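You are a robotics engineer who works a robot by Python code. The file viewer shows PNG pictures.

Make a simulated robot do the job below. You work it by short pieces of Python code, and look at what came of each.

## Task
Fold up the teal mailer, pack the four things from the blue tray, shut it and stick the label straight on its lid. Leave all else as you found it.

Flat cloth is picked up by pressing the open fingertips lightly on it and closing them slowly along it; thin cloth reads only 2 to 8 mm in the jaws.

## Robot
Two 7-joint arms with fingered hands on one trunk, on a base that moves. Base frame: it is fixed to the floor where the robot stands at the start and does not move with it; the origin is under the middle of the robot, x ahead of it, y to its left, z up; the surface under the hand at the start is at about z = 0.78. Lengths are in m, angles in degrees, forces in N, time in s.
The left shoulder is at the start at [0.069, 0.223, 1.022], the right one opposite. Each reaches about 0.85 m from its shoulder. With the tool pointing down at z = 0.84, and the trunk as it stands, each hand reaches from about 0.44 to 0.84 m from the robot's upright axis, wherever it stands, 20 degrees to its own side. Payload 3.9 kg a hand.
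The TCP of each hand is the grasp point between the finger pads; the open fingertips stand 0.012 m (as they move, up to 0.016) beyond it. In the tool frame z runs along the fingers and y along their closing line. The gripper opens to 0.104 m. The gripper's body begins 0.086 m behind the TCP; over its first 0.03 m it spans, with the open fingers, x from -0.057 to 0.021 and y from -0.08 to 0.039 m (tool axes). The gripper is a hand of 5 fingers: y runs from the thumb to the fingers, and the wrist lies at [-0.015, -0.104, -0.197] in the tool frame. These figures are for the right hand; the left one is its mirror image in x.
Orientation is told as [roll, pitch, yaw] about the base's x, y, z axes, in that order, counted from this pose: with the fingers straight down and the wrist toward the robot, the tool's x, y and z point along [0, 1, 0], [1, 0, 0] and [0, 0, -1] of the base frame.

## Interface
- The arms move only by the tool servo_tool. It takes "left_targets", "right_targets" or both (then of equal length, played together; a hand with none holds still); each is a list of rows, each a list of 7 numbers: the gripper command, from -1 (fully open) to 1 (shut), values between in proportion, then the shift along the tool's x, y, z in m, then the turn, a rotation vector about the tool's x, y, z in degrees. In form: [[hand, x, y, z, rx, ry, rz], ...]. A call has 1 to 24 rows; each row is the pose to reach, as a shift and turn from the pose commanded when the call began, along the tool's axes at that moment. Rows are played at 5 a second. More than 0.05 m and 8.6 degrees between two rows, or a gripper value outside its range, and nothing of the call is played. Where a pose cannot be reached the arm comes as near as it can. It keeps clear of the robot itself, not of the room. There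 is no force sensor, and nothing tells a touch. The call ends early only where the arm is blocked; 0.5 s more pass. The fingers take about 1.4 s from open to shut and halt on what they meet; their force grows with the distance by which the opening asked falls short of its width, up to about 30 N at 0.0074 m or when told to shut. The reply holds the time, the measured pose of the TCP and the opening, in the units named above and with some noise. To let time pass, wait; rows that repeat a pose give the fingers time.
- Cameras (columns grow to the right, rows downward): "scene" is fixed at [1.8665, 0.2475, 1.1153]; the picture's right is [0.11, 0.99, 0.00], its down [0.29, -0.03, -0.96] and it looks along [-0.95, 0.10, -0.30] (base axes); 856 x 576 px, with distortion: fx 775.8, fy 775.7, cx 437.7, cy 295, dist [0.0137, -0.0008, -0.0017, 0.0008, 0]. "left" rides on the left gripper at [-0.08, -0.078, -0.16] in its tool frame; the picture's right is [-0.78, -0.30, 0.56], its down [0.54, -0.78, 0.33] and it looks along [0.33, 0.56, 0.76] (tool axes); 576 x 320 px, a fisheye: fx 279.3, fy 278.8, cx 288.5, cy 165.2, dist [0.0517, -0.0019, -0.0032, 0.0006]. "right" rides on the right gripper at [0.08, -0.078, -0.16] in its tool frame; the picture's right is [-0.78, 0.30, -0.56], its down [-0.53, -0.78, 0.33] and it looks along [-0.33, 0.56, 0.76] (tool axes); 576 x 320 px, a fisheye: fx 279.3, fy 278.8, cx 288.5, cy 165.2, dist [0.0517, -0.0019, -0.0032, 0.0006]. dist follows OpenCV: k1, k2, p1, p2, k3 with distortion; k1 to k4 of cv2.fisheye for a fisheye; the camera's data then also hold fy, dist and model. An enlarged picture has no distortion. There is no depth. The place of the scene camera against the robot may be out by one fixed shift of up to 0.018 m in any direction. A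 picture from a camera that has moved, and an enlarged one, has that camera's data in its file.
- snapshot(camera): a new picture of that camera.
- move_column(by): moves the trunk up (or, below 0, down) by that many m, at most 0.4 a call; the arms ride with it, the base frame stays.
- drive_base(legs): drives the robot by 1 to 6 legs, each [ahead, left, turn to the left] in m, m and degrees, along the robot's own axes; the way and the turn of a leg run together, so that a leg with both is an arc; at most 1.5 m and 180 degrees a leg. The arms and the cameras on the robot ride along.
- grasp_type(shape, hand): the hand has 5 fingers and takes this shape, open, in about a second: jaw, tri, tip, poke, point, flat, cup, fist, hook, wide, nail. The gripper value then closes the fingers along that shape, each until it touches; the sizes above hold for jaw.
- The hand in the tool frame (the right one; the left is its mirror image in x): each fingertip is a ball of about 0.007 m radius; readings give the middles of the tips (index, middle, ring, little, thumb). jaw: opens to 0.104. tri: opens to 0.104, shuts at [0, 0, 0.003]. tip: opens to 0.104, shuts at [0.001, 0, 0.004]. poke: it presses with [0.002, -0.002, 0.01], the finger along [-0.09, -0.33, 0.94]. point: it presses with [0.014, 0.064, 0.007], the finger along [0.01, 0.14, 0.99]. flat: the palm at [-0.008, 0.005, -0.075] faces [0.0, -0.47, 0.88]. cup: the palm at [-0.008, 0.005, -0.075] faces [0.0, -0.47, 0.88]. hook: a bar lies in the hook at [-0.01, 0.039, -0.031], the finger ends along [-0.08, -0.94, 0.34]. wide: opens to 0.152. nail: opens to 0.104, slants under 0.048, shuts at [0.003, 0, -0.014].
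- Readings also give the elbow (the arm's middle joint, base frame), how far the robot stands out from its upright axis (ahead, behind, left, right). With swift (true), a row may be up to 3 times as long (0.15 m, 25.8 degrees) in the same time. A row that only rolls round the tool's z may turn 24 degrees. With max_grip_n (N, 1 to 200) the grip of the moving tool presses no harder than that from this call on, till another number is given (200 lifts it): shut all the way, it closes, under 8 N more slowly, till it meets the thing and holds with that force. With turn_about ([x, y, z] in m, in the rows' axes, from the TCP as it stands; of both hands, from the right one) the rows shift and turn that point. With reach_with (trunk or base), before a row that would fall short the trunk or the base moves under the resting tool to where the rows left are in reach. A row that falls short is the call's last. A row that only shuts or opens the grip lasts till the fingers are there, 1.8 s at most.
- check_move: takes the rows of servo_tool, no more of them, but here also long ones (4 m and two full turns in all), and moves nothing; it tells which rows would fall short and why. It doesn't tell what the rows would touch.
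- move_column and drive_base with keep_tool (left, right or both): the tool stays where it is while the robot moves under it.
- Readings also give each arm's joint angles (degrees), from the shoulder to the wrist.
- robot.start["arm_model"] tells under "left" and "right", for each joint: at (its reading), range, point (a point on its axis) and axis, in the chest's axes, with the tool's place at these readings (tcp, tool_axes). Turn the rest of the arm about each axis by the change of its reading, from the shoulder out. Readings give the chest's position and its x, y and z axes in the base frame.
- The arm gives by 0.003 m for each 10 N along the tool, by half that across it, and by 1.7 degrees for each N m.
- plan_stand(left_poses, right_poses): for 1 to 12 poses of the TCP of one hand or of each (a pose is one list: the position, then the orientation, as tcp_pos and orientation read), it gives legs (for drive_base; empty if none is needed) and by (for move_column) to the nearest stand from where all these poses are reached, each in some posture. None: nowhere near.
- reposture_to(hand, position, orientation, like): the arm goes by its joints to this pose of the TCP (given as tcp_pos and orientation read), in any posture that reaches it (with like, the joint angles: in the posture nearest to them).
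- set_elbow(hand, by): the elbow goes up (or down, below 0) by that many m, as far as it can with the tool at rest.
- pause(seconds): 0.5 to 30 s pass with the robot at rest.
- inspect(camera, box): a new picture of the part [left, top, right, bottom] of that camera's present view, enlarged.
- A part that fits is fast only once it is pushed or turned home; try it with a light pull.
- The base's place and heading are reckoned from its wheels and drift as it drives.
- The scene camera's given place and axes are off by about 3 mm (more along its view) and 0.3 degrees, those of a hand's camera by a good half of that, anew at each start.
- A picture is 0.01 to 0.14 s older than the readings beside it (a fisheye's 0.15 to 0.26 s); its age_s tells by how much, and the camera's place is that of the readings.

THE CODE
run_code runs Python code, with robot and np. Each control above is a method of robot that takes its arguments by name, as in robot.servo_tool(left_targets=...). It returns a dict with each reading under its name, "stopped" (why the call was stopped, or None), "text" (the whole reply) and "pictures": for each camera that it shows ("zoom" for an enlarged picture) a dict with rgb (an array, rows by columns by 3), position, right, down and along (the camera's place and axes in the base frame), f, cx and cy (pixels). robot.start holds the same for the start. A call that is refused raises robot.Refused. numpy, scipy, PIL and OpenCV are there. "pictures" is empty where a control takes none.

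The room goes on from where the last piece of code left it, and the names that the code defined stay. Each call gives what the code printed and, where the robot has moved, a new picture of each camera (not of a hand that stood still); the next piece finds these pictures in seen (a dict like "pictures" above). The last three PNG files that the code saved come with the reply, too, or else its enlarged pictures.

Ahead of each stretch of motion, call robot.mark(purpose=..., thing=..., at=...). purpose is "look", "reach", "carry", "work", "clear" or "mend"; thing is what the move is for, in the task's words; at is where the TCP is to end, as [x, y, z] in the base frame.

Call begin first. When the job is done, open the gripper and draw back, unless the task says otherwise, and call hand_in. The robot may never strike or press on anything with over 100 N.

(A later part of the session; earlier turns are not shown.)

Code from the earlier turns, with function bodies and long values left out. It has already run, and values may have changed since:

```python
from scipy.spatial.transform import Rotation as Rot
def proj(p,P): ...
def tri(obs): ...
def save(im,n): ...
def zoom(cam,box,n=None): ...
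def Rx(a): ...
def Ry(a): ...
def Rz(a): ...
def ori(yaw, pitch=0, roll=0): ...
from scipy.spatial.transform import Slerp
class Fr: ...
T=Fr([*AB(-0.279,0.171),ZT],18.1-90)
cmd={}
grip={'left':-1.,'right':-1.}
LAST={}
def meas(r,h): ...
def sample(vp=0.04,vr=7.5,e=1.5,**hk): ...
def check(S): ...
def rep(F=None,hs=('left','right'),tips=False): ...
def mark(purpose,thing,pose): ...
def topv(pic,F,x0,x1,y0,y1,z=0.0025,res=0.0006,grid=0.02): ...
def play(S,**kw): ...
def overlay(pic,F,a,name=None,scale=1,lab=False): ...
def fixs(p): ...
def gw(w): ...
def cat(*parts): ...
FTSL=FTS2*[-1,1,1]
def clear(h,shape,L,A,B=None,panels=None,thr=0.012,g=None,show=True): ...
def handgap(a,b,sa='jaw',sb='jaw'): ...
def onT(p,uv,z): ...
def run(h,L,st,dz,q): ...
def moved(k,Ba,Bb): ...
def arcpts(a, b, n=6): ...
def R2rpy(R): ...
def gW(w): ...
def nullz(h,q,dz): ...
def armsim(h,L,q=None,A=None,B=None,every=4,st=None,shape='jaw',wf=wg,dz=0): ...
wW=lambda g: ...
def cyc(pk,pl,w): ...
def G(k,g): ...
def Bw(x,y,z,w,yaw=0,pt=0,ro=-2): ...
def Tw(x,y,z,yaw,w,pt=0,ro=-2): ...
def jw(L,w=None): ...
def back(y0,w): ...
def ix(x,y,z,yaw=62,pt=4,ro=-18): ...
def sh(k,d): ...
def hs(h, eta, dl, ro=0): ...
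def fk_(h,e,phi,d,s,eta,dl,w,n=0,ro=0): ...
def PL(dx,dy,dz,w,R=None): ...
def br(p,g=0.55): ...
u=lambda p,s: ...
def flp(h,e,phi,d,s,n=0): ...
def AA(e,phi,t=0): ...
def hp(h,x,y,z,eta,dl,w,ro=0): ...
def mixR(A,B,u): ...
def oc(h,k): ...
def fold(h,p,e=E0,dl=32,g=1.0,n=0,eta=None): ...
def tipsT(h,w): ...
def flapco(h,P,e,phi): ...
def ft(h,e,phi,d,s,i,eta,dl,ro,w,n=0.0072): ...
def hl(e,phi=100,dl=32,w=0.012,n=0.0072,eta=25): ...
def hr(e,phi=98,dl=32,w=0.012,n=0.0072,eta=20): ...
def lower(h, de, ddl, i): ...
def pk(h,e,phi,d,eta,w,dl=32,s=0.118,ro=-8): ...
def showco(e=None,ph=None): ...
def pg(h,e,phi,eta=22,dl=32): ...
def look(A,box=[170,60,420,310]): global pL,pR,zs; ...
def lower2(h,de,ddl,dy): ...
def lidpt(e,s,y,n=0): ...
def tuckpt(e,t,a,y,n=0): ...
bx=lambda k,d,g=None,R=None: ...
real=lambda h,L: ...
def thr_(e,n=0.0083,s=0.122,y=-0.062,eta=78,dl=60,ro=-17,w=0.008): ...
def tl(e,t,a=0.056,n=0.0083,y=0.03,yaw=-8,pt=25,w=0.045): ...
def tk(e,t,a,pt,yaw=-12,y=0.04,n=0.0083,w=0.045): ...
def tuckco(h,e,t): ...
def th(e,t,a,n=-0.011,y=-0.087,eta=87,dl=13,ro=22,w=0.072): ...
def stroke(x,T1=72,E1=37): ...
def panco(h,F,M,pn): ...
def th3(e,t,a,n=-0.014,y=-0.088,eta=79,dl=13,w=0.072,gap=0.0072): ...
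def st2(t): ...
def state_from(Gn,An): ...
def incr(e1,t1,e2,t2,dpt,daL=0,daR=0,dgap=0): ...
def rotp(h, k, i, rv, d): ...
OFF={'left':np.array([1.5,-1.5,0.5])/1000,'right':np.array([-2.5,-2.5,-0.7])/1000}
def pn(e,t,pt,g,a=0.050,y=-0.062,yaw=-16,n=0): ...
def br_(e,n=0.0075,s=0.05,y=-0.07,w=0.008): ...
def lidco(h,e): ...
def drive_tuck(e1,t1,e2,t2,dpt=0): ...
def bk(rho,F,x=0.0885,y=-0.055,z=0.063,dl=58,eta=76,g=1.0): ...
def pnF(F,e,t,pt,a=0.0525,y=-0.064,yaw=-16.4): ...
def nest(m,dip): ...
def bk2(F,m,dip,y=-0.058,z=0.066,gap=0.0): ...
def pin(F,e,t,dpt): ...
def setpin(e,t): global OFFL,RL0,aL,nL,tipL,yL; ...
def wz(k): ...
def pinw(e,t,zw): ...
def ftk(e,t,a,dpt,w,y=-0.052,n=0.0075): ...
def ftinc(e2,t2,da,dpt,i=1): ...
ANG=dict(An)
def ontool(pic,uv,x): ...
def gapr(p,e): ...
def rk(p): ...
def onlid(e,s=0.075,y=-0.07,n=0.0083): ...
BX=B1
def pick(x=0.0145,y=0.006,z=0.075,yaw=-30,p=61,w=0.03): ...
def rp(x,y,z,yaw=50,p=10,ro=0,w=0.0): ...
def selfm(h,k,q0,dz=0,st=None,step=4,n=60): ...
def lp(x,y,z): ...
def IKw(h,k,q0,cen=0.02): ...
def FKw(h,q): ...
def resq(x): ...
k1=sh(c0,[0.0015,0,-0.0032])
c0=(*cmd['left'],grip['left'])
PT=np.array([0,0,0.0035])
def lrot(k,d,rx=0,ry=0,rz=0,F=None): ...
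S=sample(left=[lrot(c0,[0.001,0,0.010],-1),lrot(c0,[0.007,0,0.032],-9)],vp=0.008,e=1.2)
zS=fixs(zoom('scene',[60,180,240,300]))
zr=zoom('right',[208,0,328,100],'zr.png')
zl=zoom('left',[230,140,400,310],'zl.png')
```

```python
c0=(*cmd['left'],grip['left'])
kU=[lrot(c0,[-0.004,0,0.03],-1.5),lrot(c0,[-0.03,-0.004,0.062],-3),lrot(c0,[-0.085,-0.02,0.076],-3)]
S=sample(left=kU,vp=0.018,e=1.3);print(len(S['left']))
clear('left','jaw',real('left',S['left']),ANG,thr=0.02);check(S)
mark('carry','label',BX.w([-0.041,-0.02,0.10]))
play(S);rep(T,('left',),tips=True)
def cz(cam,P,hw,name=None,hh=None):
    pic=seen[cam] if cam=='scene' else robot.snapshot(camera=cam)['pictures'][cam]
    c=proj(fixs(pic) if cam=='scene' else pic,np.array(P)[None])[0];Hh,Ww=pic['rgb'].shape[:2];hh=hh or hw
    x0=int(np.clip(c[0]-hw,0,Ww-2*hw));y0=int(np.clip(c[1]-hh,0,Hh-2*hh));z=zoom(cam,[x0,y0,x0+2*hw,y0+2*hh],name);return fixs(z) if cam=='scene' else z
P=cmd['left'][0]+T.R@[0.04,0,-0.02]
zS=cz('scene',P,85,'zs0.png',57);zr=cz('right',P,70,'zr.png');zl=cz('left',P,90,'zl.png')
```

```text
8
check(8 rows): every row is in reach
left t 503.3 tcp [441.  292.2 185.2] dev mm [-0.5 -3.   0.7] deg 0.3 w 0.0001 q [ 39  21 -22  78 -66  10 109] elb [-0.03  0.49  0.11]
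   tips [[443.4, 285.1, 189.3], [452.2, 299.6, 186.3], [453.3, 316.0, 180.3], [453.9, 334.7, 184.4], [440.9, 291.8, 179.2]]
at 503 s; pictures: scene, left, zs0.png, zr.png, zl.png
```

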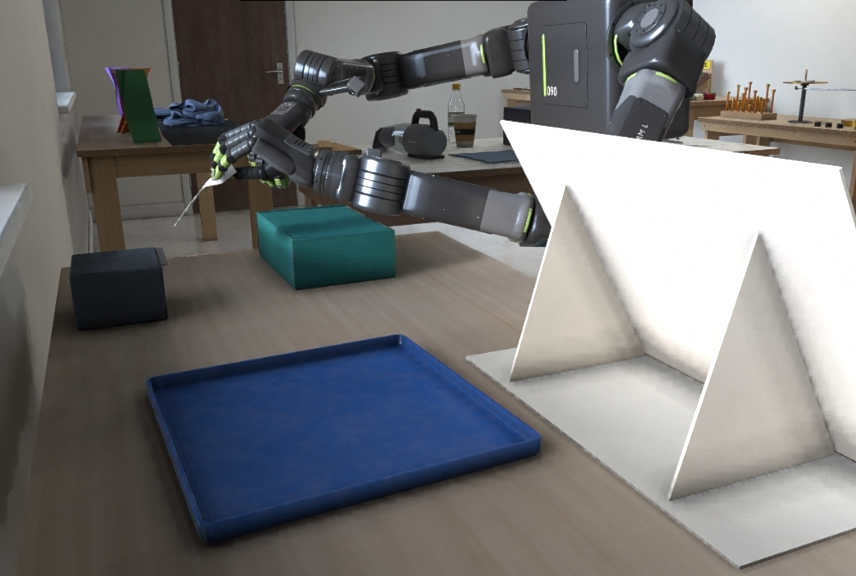

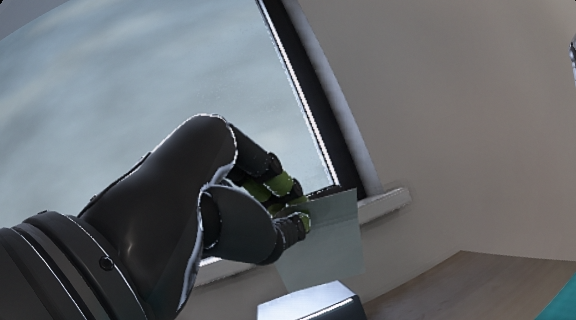

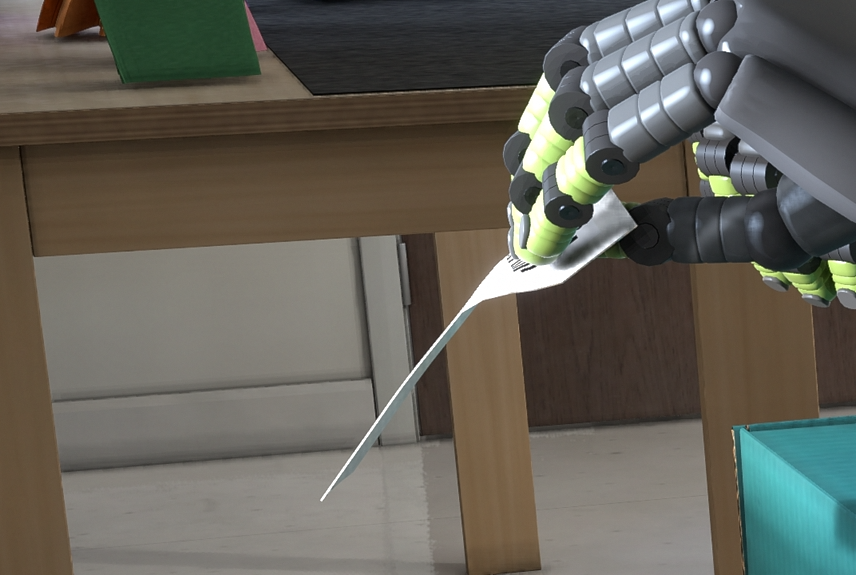

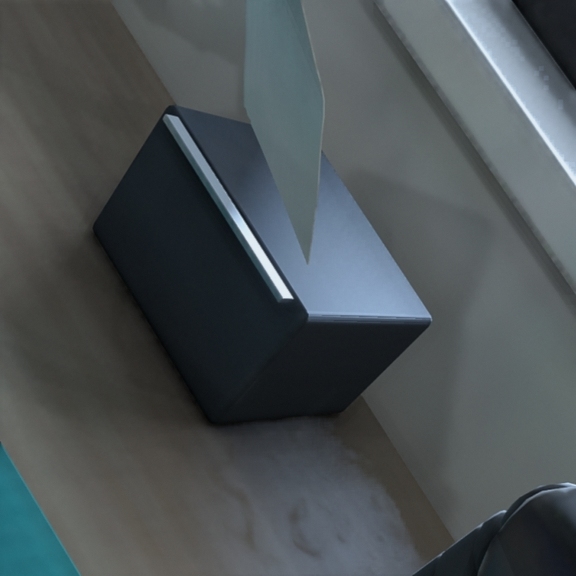

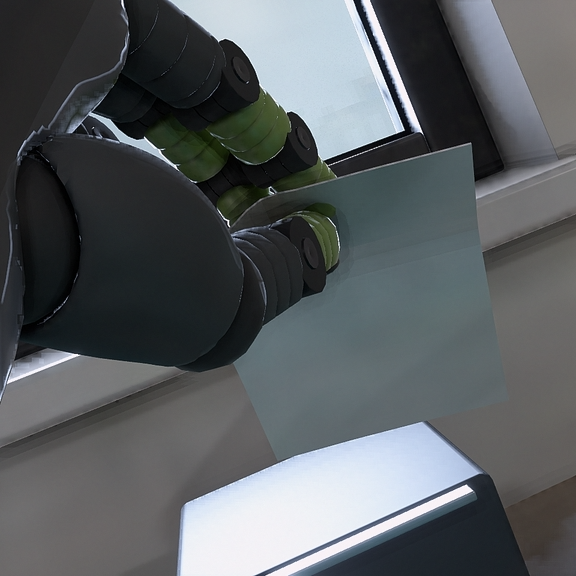

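```python
C={}
for nm,ob in (('fr',[(zl,(508,400)),(zr,(308,263))]),('fl',[(zl,(278,463)),(zr,(245,108))]),('fl3',[(zl,(278,463)),(zr,(245,108)),(zS,(322,501))]),('nr',[(zl,(471,143)),(zS,(612,190))])):
    X,res=tri(ob);C[nm]=T.l(X);print(nm,(T.l(X)*1000).round(1),res)
print(np.linalg.norm(C['fr']-C['fl']),np.linalg.norm(C['fr']-C['nr']))
print(proj(zS,T.w(np.array([C['fr'],C['fl']]))))
ed=C['fl']-C['fr'];print('far edge yaw',np.degrees(np.arctan2(-ed[0],ed[1])),'roll',np.degrees(np.arcsin(ed[2]/np.linalg.norm(ed))))
print(T.R.T@meas(LAST,'left')[1])
```

```text
fr [502.  240.4 108.1] [0.002, 0.002]
fl [518.9 314.6 112.6] [0.0017, 0.0017]
fl3 [516.9 314.  113.2] [0.0017, 0.002, 0.0005]
nr [424.8 246.9 184.6] [0.0023, 0.0023]
0.0762096657274841 0.10888203253422622
[[352.30137316 463.65911964]
 [312.16111922 504.00636961]]
far edge yaw -12.879135285147454 roll 3.3696772086894917
[[ 0.48912532  0.42959798  0.7590797 ]
 [ 0.85404943 -0.05920962 -0.51681117]
 [-0.17707621  0.90107702 -0.39585883]]
at 503 s; pictures: none, as the robot has not moved
```

```python
c0=(*cmd['left'],grip['left']);pm,Rm=meas(LAST,'left')
def align(fr,fl,target,k=None,ry=0):
    # rigid move of the commanded hand that takes the far edge (world points) level, along box y, with its middle at target (box frame)
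    k=k or (*cmd['left'],grip['left']);b=BX.R.T@(fl-fr);b/=np.linalg.norm(b)
    yaw=np.degrees(np.arctan2(b[0],b[1]));ro=-np.degrees(np.arcsin(b[2]));Q=BX.R@Ry(ry)@Rx(ro)@Rz(yaw)@BX.R.T;m=(fr+fl)/2
    print('turn yaw %.1f roll %.1f'%(yaw,ro),'edge mid',(BX.l(m)*1000).round(1))
    return (BX.w(target)+Q@(k[0]-m),Q@k[1],k[2])
kH=align(T.w(C['fr']),T.w(C['fl']),[0.060,-0.010,0.094]);print(BX.l(kH[0]),R2rpy(BX.R.T@kH[1]))
mid=(c0[0]*0.35+kH[0]*0.65+[0,0,0.008],mixR(c0[1],kH[1],0.7) if False else Slerp([0,1],Rot.from_matrix([c0[1],kH[1]]))(0.7).as_matrix(),1.0)
S=sample(left=[mid,kH],vp=0.024,e=2.0);print(len(S['left']))
clear('left','jaw',real('left',S['left']),ANG,thr=0.03);check(S);armsim('left',S['left'],every=2);print([handgap(a,(*cmd['right'],grip['right']))[0] for a in S['left']])
```

```text
turn yaw 15.3 roll -3.4 edge mid [237.1  94.3 110.3]
[-0.01122599 -0.00376491  0.16789159] [-32.379126395931394, -63.81744322045057, 12.46623455175425]
11
check(11 rows): every row is in reach
   0 [ 38  22 -23  80 -66   8 110] m44 elb [-0.04  0.49  0.11] wr [0.25 0.41 0.16] sign130 box102
   2 [ 38  30 -39  91 -62 -11 114] m53 elb [-0.05  0.53  0.12] wr [0.21 0.37 0.16] sign117 box75
   4 [ 37  32 -46 100 -54 -26 106] m43 elb [-0.06  0.54  0.12] wr [0.16 0.33 0.16] sign121 box54
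   6 [ 33  29 -49 107 -53 -37  99] m36 elb [-0.07  0.53  0.1 ] wr [0.12 0.29 0.16] sign131 box64
   8 [ 29  24 -51 112 -57 -44  94] m31 elb [-0.09  0.5   0.08] wr [0.08 0.26 0.15] sign150 box94
   10 [ 26  21 -53 113 -61 -48  93] m30 elb [-0.1   0.49  0.07] wr [0.05 0.24 0.14] sign164 box112
 => left rows 11 margin 30 err 0.000 sign 117 box 54 table 38 jump 11
[207, 190, 170, 151, 133, 116, 102, 91, 83, 80, 80]
at 503 s; pictures: scene
```

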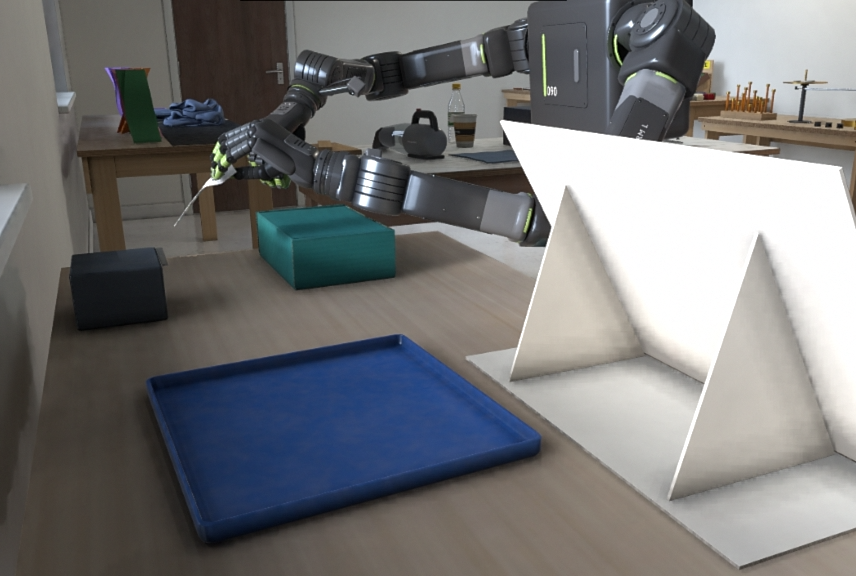

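```python
mark('carry','label',BX.w([-0.041,-0.005,0.10]))
play(S);rep(tips=True)
P=BX.w([0.03,-0.01,0.11])
zS=cz('scene',P,85,'zs0.png',57);zr=cz('right',P,130,'zr.png');zl=cz('left',P,100,'zl.png')
```

```text
left t 506.0 tcp [-10.2  -6.3 168.5] dev mm [ 1.1 -2.5  0.6] deg 0.3 w 0.0001 q [ 28  22 -55 113 -61 -50  93] elb [-0.09  0.49  0.07]
   tips [[-6.2, -12.4, 173.0], [-2.5, 3.6, 169.5], [-3.5, 19.3, 162.1], [-7.4, 38.1, 164.2], [-10.2, -7.0, 162.6]]
right t 506.0 tcp [  37.6 -110.9  128.6] dev mm [ 0.8 -2.2  1.1] deg 0.4 w 0.0012 q [ 80  40 -78  94  65 -48  20] elb [ 0.02 -0.26  0.29]
   tips [[40.9, -101.3, 125.7], [51.0, -114.6, 126.2], [61.1, -128.7, 130.3], [70.1, -141.2, 142.5], [30.9, -115.4, 124.2]]
at 506 s; pictures: scene, left, zs0.png, zr.png, zl.png
```

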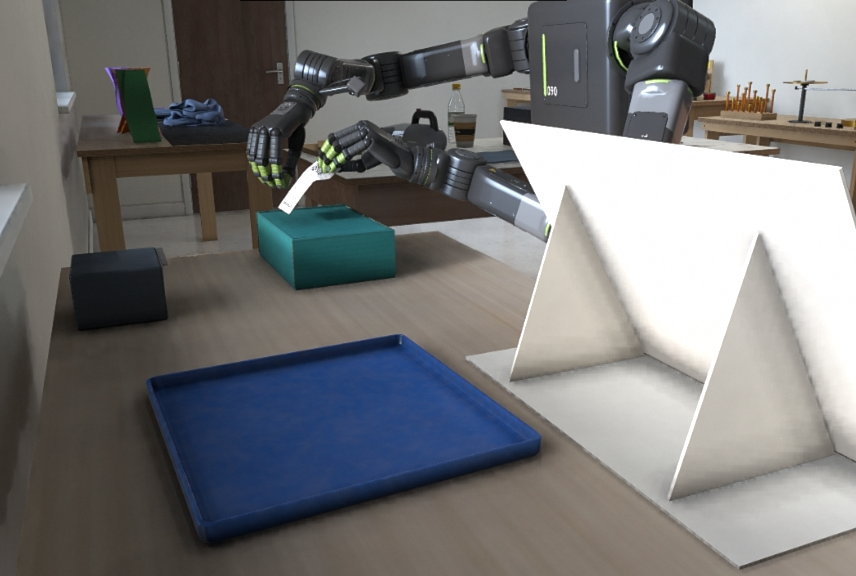

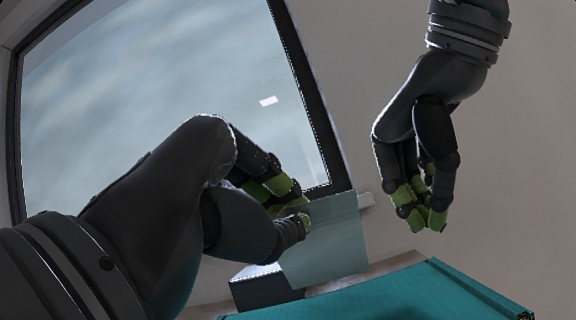

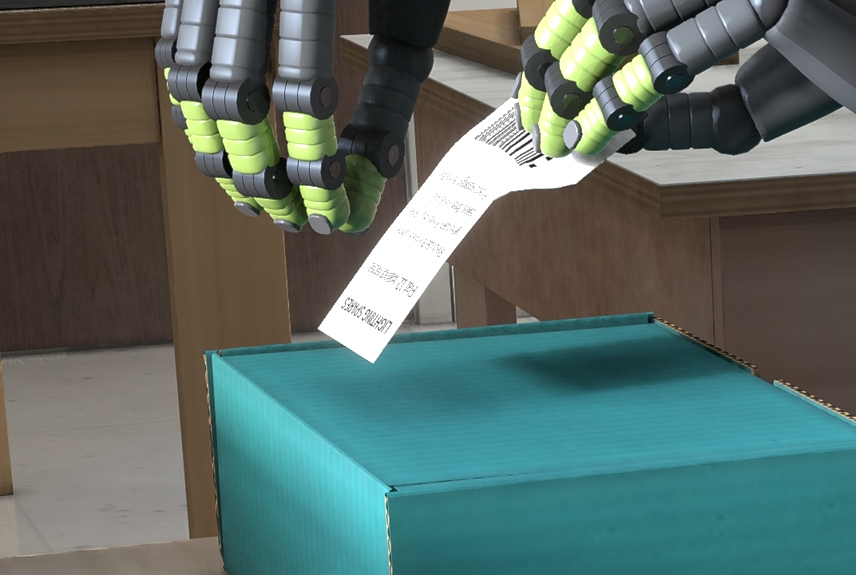

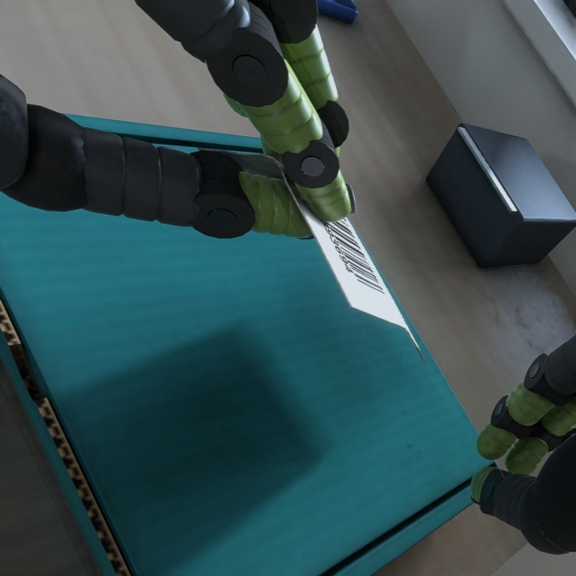

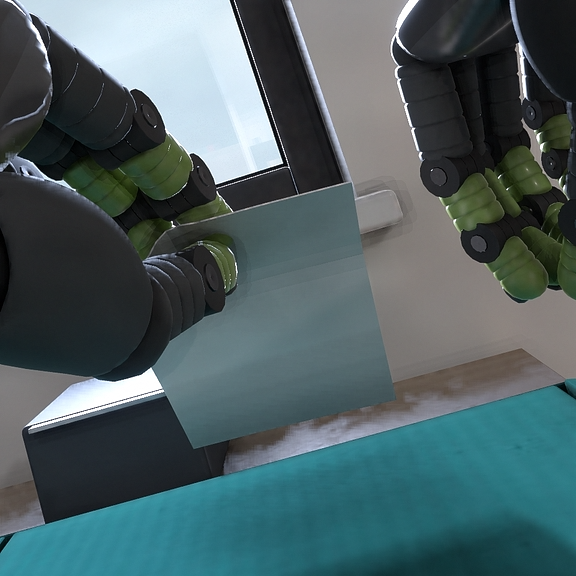

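```python
C={}
for nm,ob in (('fr',[(zl,(394,401)),(zS,(318,328))]),('fr3',[(zl,(394,401)),(zS,(318,328)),(zr,(425,365))]),('fl',[(zl,(192,448)),(zS,(373,362))]),('nr',[(zl,(351,182)),(zr,(352,308))]),
   ('lid back right',[(zl,(561,388)),(zS,(219,355))]),('lid back left',[(zl,(10,538)),(zS,(393,487))])):
    X,res=tri(ob);C[nm]=X;print(nm,(BX.l(X)*1000).round(1),res)
ed=BX.R.T@(C['fl']-C['fr']);print(np.linalg.norm(ed),'far edge yaw',np.degrees(np.arctan2(-ed[0],ed[1])),'roll',np.degrees(np.arcsin(ed[2]/np.linalg.norm(ed))))
pR=robot.snapshot(camera='right')['pictures']['right']
save(topv(br(pR,0.6),BX,-0.11,0.11,-0.15,0.15,0.0775,0.0003,0.05) if False else overlay(br(pR,0.6),BX,ANG,None,2),'R.png')
c0=(*cmd['left'],grip['left'])
for dpt in (0,6,10):
    kD=lrot(c0,[-0.029,0,-0.066],ry=dpt,F=BX);S=sample(left=[lrot(c0,[0,0,-0.017],F=BX),kD],vp=0.015);print(dpt);armsim('left',S['left'],every=100)
    for dz in (0.05,0.09):
        q_=nullz('left',LAST['left_joint angles'],dz);print(' elbow up',dz);armsim('left',S['left'],q=q_,every=100)
```

```text
fr [ 58.2 -49.4  93.5] [0.0, 0.0]
fr3 [ 58.6 -48.5  93.8] [0.001, 0.0003, 0.0011]
fl [60.  25.5 95.8] [0.0001, 0.0001]
nr [-20.3 -50.7 173. ] [0.0003, 0.0003]
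lid back right [  77.8 -110.5   75.6] [0.0003, 0.0003]
lid back left [ 78.3 110.8  75.8] [0.0001, 0.0001]
0.07501546472998666 far edge yaw -1.3797951531687376 roll 1.8070441290512789
0
   0 [ 27  22 -55 112 -63 -49  96] m31 elb [-0.09  0.49  0.07] wr [0.05 0.24 0.14] sign160 box109
   5 [ 20  23 -57 108 -77 -49 107] m36 elb [-0.13  0.49  0.06] wr [0.03 0.23 0.08] sign181 box126
 => left rows 6 margin 31 err 0.000 sign 160 box 104 table 18 jump 3
 elbow up 0.05
   0 [ 41  29 -71 112 -59 -62 105] m31 elb [-0.04  0.52  0.12] wr [0.05 0.24 0.14] sign124 box109
   5 [ 33  28 -73 108 -70 -62 112] m36 elb [-0.08  0.52  0.1 ] wr [0.03 0.23 0.08] sign139 box126
 => left rows 6 margin 31 err 0.000 sign 124 box 104 table 33 jump 2
 elbow up 0.09
   0 [ 52  31 -84 112 -55 -71 111] m31 elb [-0.01  0.53  0.16] wr [0.05 0.24 0.14] sign109 box109
   5 [ 42  30 -84 108 -66 -70 115] m36 elb [-0.04  0.53  0.12] wr [0.03 0.23 0.08] sign122 box126
 => left rows 6 margin 31 err 0.000 sign 109 box 104 table 33 jump 2
6
   0 [ 27  22 -55 112 -63 -49  96] m31 elb [-0.09  0.49  0.07] wr [0.05 0.24 0.14] sign160 box109
   5 [ 21  23 -56 112 -65 -50  98] m32 elb [-0.13  0.49  0.06] wr [0.02 0.23 0.1 ] sign178 box128
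 => left rows 6 margin 31 err 0.000 sign 160 box 105 table 31 jump 2
 elbow up 0.05
   0 [ 41  29 -71 112 -59 -62 105] m31 elb [-0.04  0.52  0.12] wr [0.05 0.24 0.14] sign124 box109
   5 [ 34  28 -71 112 -61 -62 106] m32 elb [-0.07  0.52  0.1 ] wr [0.02 0.23 0.1 ] sign137 box128
 => left rows 6 margin 31 err 0.000 sign 124 box 105 table 43 jump 2
 elbow up 0.09
   0 [ 52  31 -84 112 -55 -71 111] m31 elb [-0.01  0.53  0.16] wr [0.05 0.24 0.14] sign109 box109
   5 [ 43  30 -82 112 -57 -70 111] m32 elb [-0.04  0.53  0.13] wr [0.02 0.23 0.1 ] sign119 box128
 => left rows 6 margin 31 err 0.000 sign 109 box 105 table 55 jump 2
10
   0 [ 27  22 -55 112 -63 -49  96] m31 elb [-0.09  0.49  0.07] wr [0.05 0.24 0.14] sign160 box109
   5 [ 22  23 -56 114 -57 -51  93] m30 elb [-0.12  0.49  0.06] wr [0.02 0.23 0.12] sign175 box131
 => left rows 6 margin 30 err 0.000 sign 160 box 106 table 34 jump 2
 elbow up 0.05
   0 [ 41  29 -71 112 -59 -62 105] m31 elb [-0.04  0.52  0.12] wr [0.05 0.24 0.14] sign124 box109
   5 [ 34  28 -71 114 -54 -63 102] m30 elb [-0.07  0.52  0.1 ] wr [0.02 0.23 0.12] sign135 box131
 => left rows 6 margin 30 err 0.000 sign 124 box 106 table 47 jump 2
 elbow up 0.09
   0 [ 52  31 -84 112 -55 -71 111] m31 elb [-0.01  0.53  0.16] wr [0.05 0.24 0.14] sign109 box109
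   5 [ 44  31 -81 114 -51 -70 108] m30 elb [-0.04  0.53  0.13] wr [0.02 0.23 0.12] sign118 box131
 => left rows 6 margin 30 err 0.000 sign 109 box 106 table 70 jump 1
at 506 s; pictures: R.png
```

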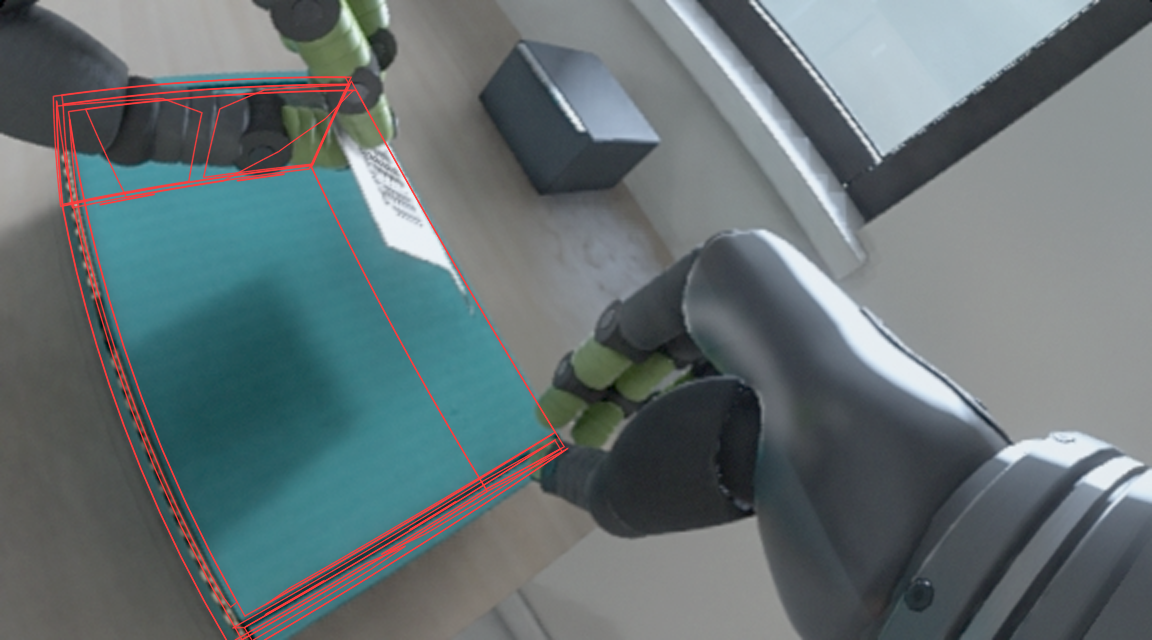

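```python
c0=(*cmd['left'],grip['left'])
ks=[lrot(c0,[0.0,0,-0.017],rz=-0.4,F=BX),lrot(c0,[-0.010,0,-0.033],rz=-0.8,rx=1,F=BX),lrot(c0,[-0.020,0,-0.050],rz=-1.6,rx=2.5,ry=1,F=BX)]
S=sample(left=ks,vp=0.008,e=1.3);print(len(S['left']));armsim('left',S['left'],every=100)
mark('carry','label',ks[-1])
play(S);rep(BX,('left',),tips=True)
P=BX.w([0.01,-0.01,0.095])
zS=cz('scene',P,60,'zs0.png',40);zr=cz('right',P,110,'zr.png');zl=cz('left',P,100,'zl.png')
```

```text
8
   0 [ 27  22 -55 112 -62 -49  95] m31 elb [-0.09  0.49  0.07] wr [0.05 0.24 0.14] sign160 box110
   7 [ 22  24 -56 111 -69 -47 100] m33 elb [-0.12  0.5   0.07] wr [0.04 0.24 0.1 ] sign170 box117
 => left rows 8 margin 31 err 0.000 sign 160 box 104 table 29 jump 2
left t 507.9 tcp [-31.4  -3.2 117.9] dev mm [-0.2  0.5 -0.1] deg 0.1 w 0.0001 q [ 24  24 -58 111 -68 -48 100] elb [-0.11  0.5   0.07]
   tips [[-27.5, -9.6, 122.1], [-23.3, 5.4, 117.8], [-24.0, 22.4, 112.4], [-27.2, 41.2, 115.2], [-32.1, -5.0, 111.3]]
at 508 s; pictures: scene, left, zs0.png, zr.png, zl.png
```

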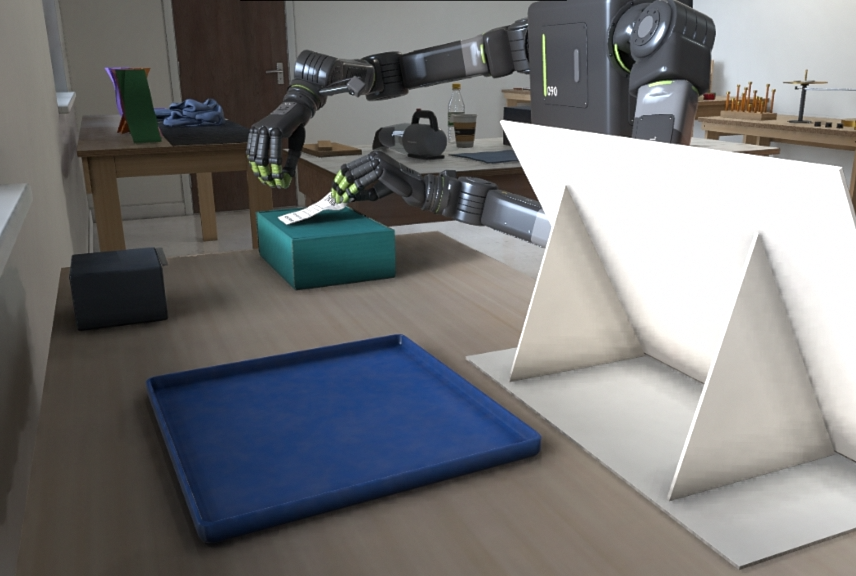

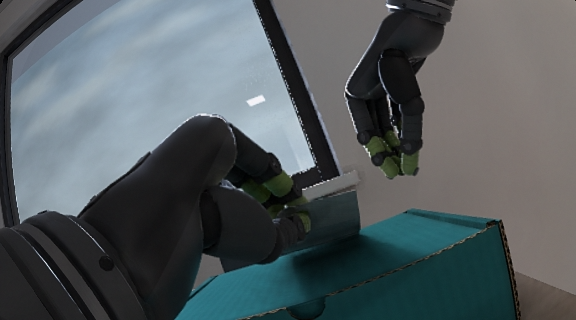

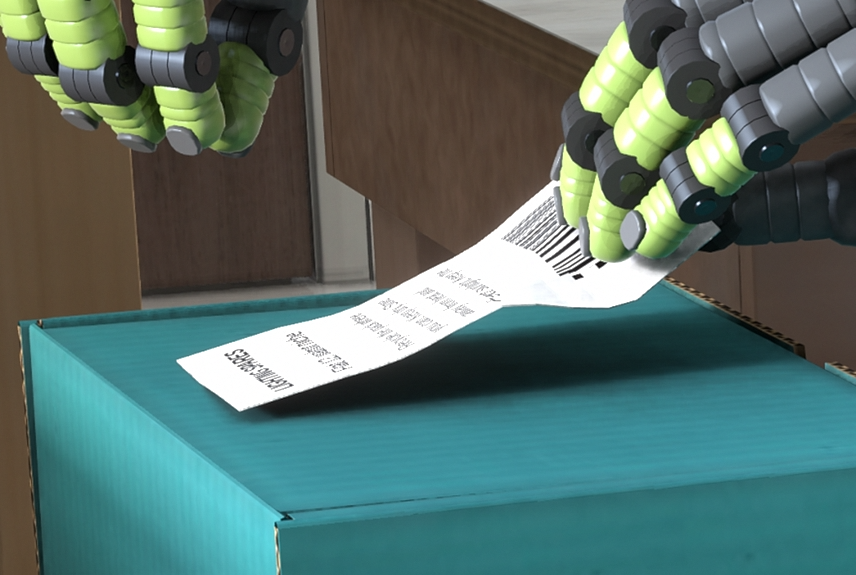

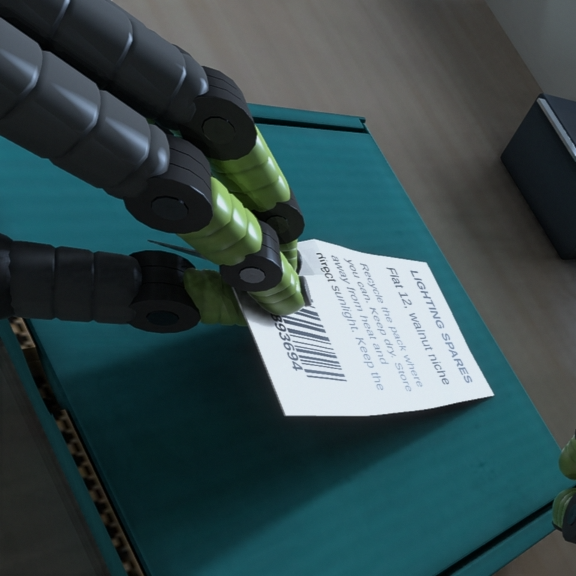

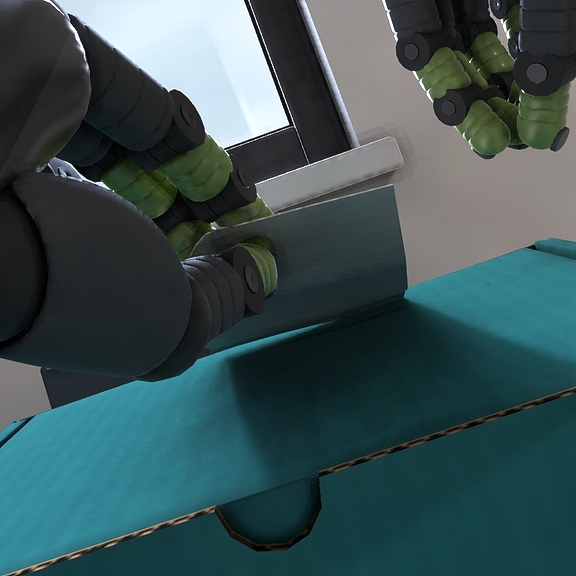

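```python
C={}
for nm,ob in (('fr',[(zS,(176,360)),(zr,(494,396))]),('fl',[(zS,(240,411)),(zr,(425,262))]),('nr',[(zl,(393,184)),(zr,(283,415))]),('nl',[(zr,(147,240)),(zS,(719,231))]),
   ('lid back right',[(zl,(533,246)),(zS,(40,325))]),('lid back left',[(zr,(363,128)),(zS,(285,513))])):
    X,res=tri(ob);C[nm]=X;print(nm,(BX.l(X)*1000).round(1),res)
ed=BX.R.T@(C['fl']-C['fr']);print(np.linalg.norm(ed),'far edge yaw',np.degrees(np.arctan2(-ed[0],ed[1])),'roll',np.degrees(np.arcsin(ed[2]/np.linalg.norm(ed))))
ed=BX.R.T@(C['fr']-C['nr']);print('right edge yaw',np.degrees(np.arctan2(ed[1],ed[0])))
ed=BX.R.T@(C['fl']-C['nl']);print('left edge yaw',np.degrees(np.arctan2(ed[1],ed[0])))
```

```text
fr [ 60.3 -54.5  76.8] [0.0017, 0.0017]
fl [64.9 22.7 79.4] [0.0009, 0.0009]
nr [-40.7 -50.5 120.7] [0.0007, 0.0007]
nl [-48.1  20.7 109.9] [0.0009, 0.0009]
lid back right [  76.9 -112.4   73.9] [0.0013, 0.0013]
lid back left [ 79.1 113.7  76.4] [0.0, 0.0]
0.07736773920566466 far edge yaw -3.4056537959583078 roll 1.9487811811851221
right edge yaw -2.239069580186788
left edge yaw 1.0387602811889671
at 508 s; pictures: none, as the robot has not moved
```

```python
print(FTSL*1000)
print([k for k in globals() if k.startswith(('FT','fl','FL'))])
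n_=np.array([0,-0.47,0.88]);f_=np.array([0,0.88,0.47]);P_=FTSL*[-1,1,1]-[-0.008,0.005,-0.075]
print('lateral',P_[:,0]*1000,'along',P_@f_*1000,'normal',P_@n_*1000)
```

```text
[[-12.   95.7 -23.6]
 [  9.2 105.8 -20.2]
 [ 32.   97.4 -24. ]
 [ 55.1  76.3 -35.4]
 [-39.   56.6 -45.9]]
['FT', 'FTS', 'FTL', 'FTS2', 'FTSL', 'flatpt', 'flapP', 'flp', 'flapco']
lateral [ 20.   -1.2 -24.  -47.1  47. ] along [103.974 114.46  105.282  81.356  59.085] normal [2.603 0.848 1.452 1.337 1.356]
at 508 s; pictures: none, as the robot has not moved
```

```python
c0=(*cmd['left'],grip['left']);OFF['right']=np.array([0.0005,-0.0022,0.0011])
TRr=np.array(LAST['right_fingertips'])
def rq(x,y,z,yaw=35,p=4,ro=0): return oc('right',(*BX.pose(np.array([x,y,z]),ori(yaw,p,ro),TRr[1]),grip['right']))
kl=lrot(c0,[-0.005,0.001,-0.011],rz=3.3,rx=-1.5,ry=1.5,F=BX)
S=sample(left=[kl],right=[rq(0.053,-0.06,0.122,35,7),rq(0.054,-0.008,0.104)],vp=0.018,e=1.3);print(len(S['left']))
armsim('left',S['left'],every=100);armsim('right',S['right'],every=100)
print([handgap(a,b) for a,b in zip(S['left'],S['right'])][-2:],handgap(kl,rq(0.054,-0.008,0.083)))
clear('left','jaw',real('left',[kl]),ANG,thr=0.02)
mark('carry','label',kl)
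play(S);rep(tips=True)
P=BX.w([0.01,-0.01,0.09])
zS=cz('scene',P,60,'zs0.png',40);zr=cz('right',P,120,'zr.png');zl=cz('left',P,100,'zl.png')
```

```text
7
   0 [ 23  24 -57 110 -69 -48 101] m33 elb [-0.12  0.5   0.07] wr [0.03 0.24 0.1 ] sign166 box117
   6 [ 21  22 -56 110 -70 -51 100] m34 elb [-0.13  0.49  0.06] wr [0.03 0.23 0.09] sign180 box125
 => left rows 7 margin 33 err 0.000 sign 166 box 117 table 26 jump 0
   0 [ 80  37 -79  93  64 -49  21] m50 elb [ 0.02 -0.25  0.29] wr [ 0.22 -0.02  0.3 ] sign548 box192
   6 [ 81  20 -80  83  59 -56  28] m43 elb [ 0.07 -0.16  0.28] wr [0.23 0.09 0.3 ] sign442 box167
 => right rows 7 margin 43 err 0.000 sign 442 box 167 table 238 jump 3
[(38, 'fing', 'thumb'), (35, 'fing', 'thumb')] (25, 'fing', 'thumb')
  0 ['f-thumb 7', 'lid-thumb 7', 'tuck-thumb 7']
left t 509.6 tcp [-34.4  -3.4 107.1] dev mm [ 1.8 -0.5  0.1] deg 0.4 w 0.0001 q [ 22  22 -57 110 -70 -51 100] elb [-0.12  0.49  0.06]
   tips [[-30.1, -9.5, 111.3], [-26.8, 5.6, 106.6], [-28.7, 22.5, 100.9], [-32.9, 41.2, 103.4], [-35.2, -5.4, 100.6]]
right t 509.6 tcp [ 40.7  -3.3 106.5] dev mm [ 0.3 -1.5  0.3] deg 0.4 w 0.0012 q [ 82  22 -82  84  60 -55  28] elb [ 0.07 -0.17  0.29]
   tips [[43.7, 6.1, 102.8], [53.9, -7.3, 103.1], [64.4, -21.1, 107.2], [74.5, -32.8, 119.3], [33.7, -8.1, 103.0]]
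at 510 s; pictures: scene, right, left, zs0.png, zr.png, zl.png
```

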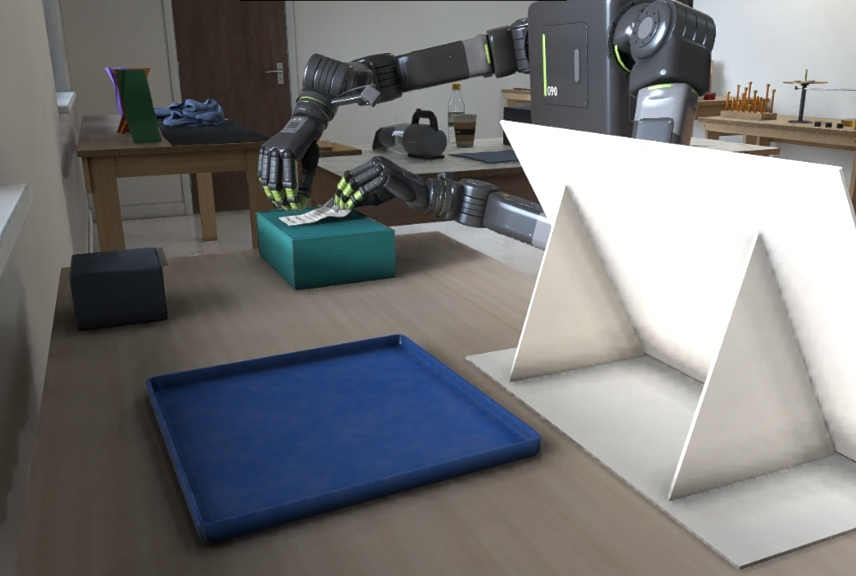

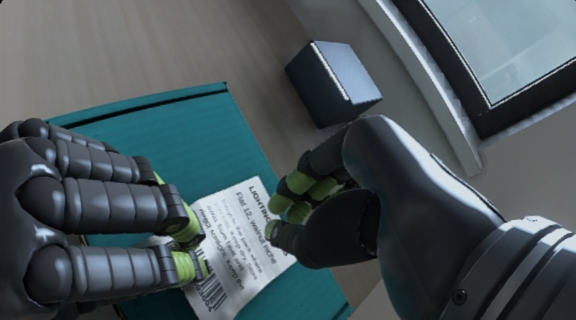

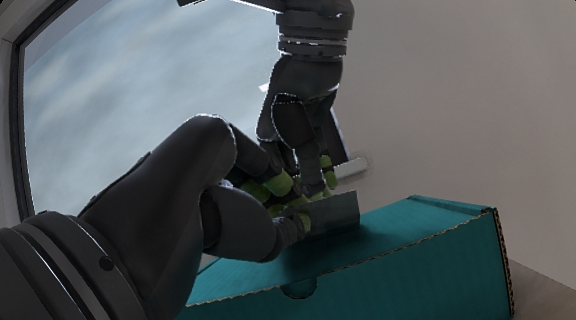

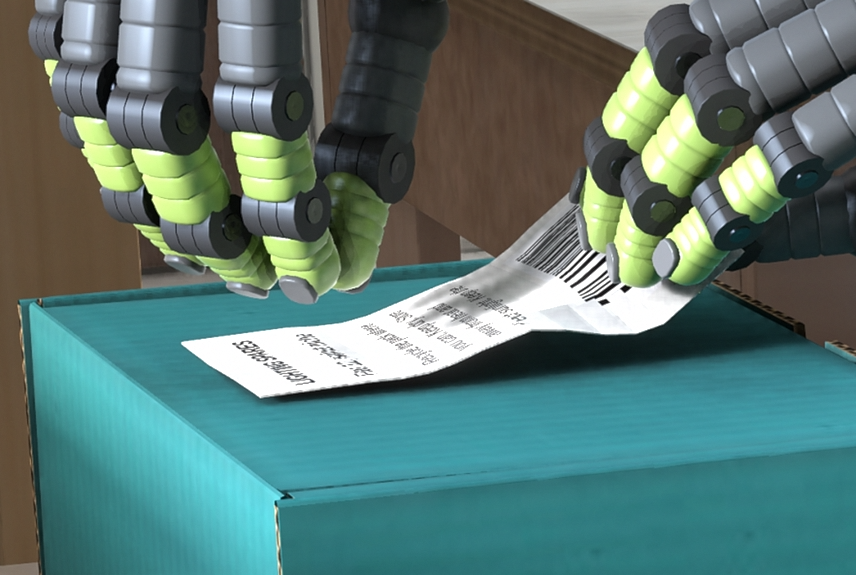

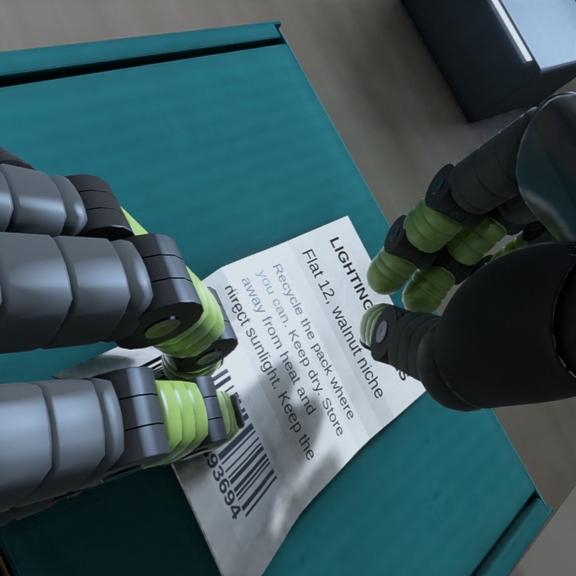

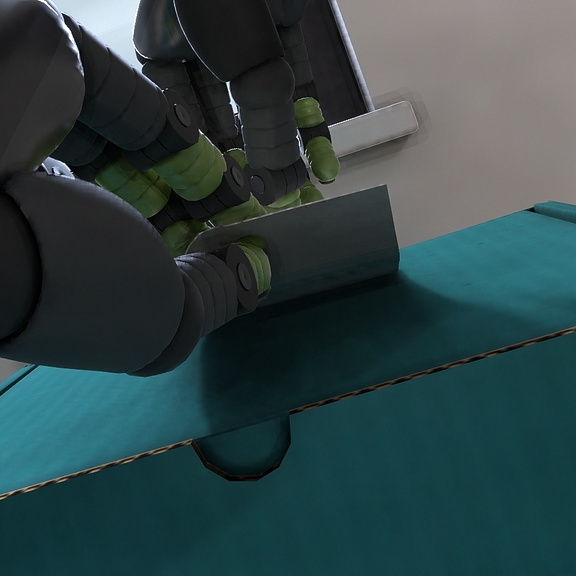

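```python
def onB(pic,uv,z=0.0775): return BX.l(T.w(onT(pic,uv,z)))
def ang2(a,b): d=b-a;return round(float(np.degrees(np.arctan2(d[1],d[0]))),1)
a,b=onB(zr,(348,216)),onB(zr,(423,392));print('far edge (right cam)',a.round(4),b.round(4),ang2(b,a)-90)
a,b=onB(zr,(283,241)),onB(zr,(348,216));print('left edge',a.round(4),ang2(a,b))
a,b=onB(zr,(360,447)),onB(zr,(422,394));print('right edge',a.round(4),ang2(a,b))
a,b=onB(zr,(278,40)),onB(zr,(537,492));print('lid back edge',a.round(4),b.round(4),ang2(b,a)-90)
a,b=onB(zS,(259,398),0.0765),onB(zS,(181,342),0.0765);print('far edge (scene)',a.round(4),b.round(4),ang2(b,a)-90)
a,b=onB(zS,(285,495),0.0765),onB(zS,(40,302),0.0765);print('lid back edge (scene)',a.round(4),b.round(4),ang2(b,a)-90)
im=topv(br(zr,0.8),BX,-0.09,0.10,-0.13,0.13,0.0775,0.0003,0.02);save(im,'top.png')
```

```text
far edge (right cam) [0.0609 0.0322 0.0775] [ 0.0515 -0.0432  0.0775] -7.099999999999994
left edge [0.0287 0.0338 0.0775] -2.8
right edge [ 0.0169 -0.0434  0.0775] -0.3
lid back edge [0.0739 0.1165 0.0775] [ 0.0776 -0.1056  0.0775] 1.0
far edge (scene) [0.0597 0.0218 0.0765] [ 0.0596 -0.0466  0.0765] -0.09999999999999432
lid back edge (scene) [0.08   0.1168 0.0765] [ 0.078  -0.1084  0.0765] -0.5
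at 510 s; pictures: top.png
```

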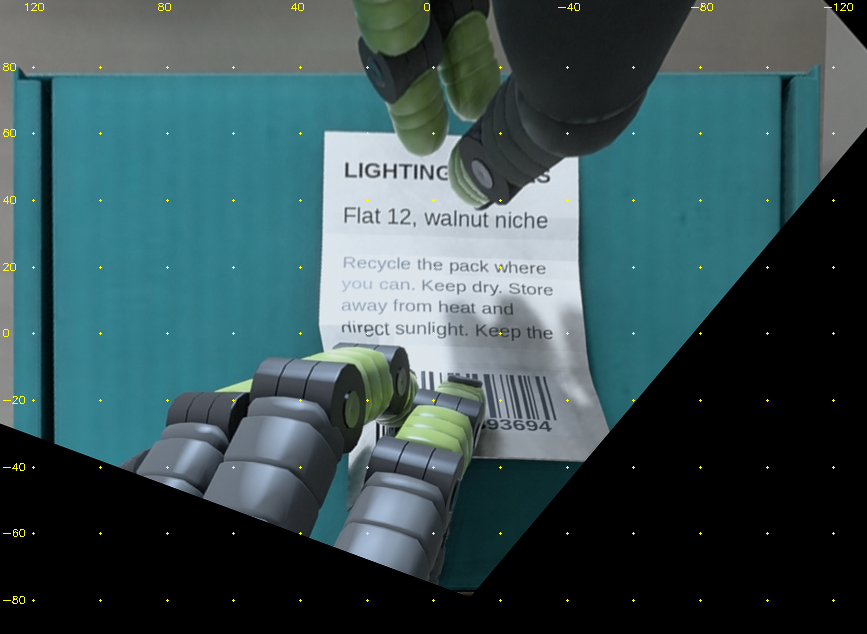

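```python
c0=(*cmd['left'],grip['left']);kT=rq(0.053,-0.008,0.0812)
mark('work','label',kT)
play(sample(right=[rq(0.053,-0.008,0.090),kT],vp=0.007,e=1.2));rep(BX,('right',),tips=True)
yv=BX.R.T@c0[1][:,1];print(yv)
S=cat(dict(left=[bx(c0,yv*0.006,gw(0.012)),bx(c0,yv*0.013+[-0.003,0,0],gw(0.026))],vp=0.007,e=0.6),dict(left=[bx(c0,yv*0.015+[-0.02,0.004,0.001],gw(0.03)),bx(c0,yv*0.015+[-0.04,0.010,0.008],gw(0.03))],vp=0.012,e=1.0))
clear('left','jaw',real('left',S['left']),ANG,thr=0.006);armsim('left',S['left'],every=100)
mark('clear','label',S['left'][-1])
play(S,max_grip_n=200);rep(tips=True)
P=BX.w([0.0,-0.01,0.09])
zS=cz('scene',P,66,'zs0.png',44);zr=cz('right',P,120,'zr.png');zl=cz('left',P,100,'zl.png')
```

```text
right t 510.8 tcp [37.8 -2.5 88.7] dev mm [-1.5 -0.7  5.3] deg 0.5 w 0.0045 q [ 80  21 -83  84  59 -53  29] elb [ 0.07 -0.17  0.28]
   tips [[40.9, 6.9, 85.0], [51.0, -6.4, 85.3], [61.5, -20.3, 89.4], [71.5, -32.1, 101.4], [30.1, -8.4, 85.2]]
[0.46642778 0.0938908  0.87956219]
   0 [ 22  22 -57 110 -69 -51 100] m33 elb [-0.12  0.49  0.06] wr [0.03 0.23 0.1 ] sign176 box123
   5 [ 18  25 -57 119 -68 -53  95] m25 elb [-0.14  0.5   0.06] wr [-0.01  0.24  0.11] sign184 box161
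 => left rows 6 margin 25 err 0.000 sign 175 box 123 table 30 jump 2
left t 513.3 tcp [-67.1   9.1 129.1] dev mm [2.1 0.6 0.9] deg 0.3 w 0.0299 q [ 19  25 -58 119 -67 -54  94] elb [-0.14  0.5   0.06]
   tips [[-55.1, 4.2, 147.5], [-50.3, 20.5, 144.7], [-49.5, 37.5, 142.3], [-54.2, 55.8, 145.7], [-75.0, 6.3, 106.8]]
right t 513.3 tcp [38.9 -1.5 88.6] dev mm [-0.4  0.3  5.2] deg 0.6 w 0.0039 q [ 80  21 -83  84  58 -53  29] elb [ 0.07 -0.17  0.28]
   tips [[42.0, 7.9, 84.9], [52.9, -4.2, 84.7], [62.6, -19.3, 89.3], [72.6, -31.1, 101.3], [33.4, -5.3, 86.6]]
at 513 s; pictures: scene, right, left, zs0.png, zr.png, zl.png
```

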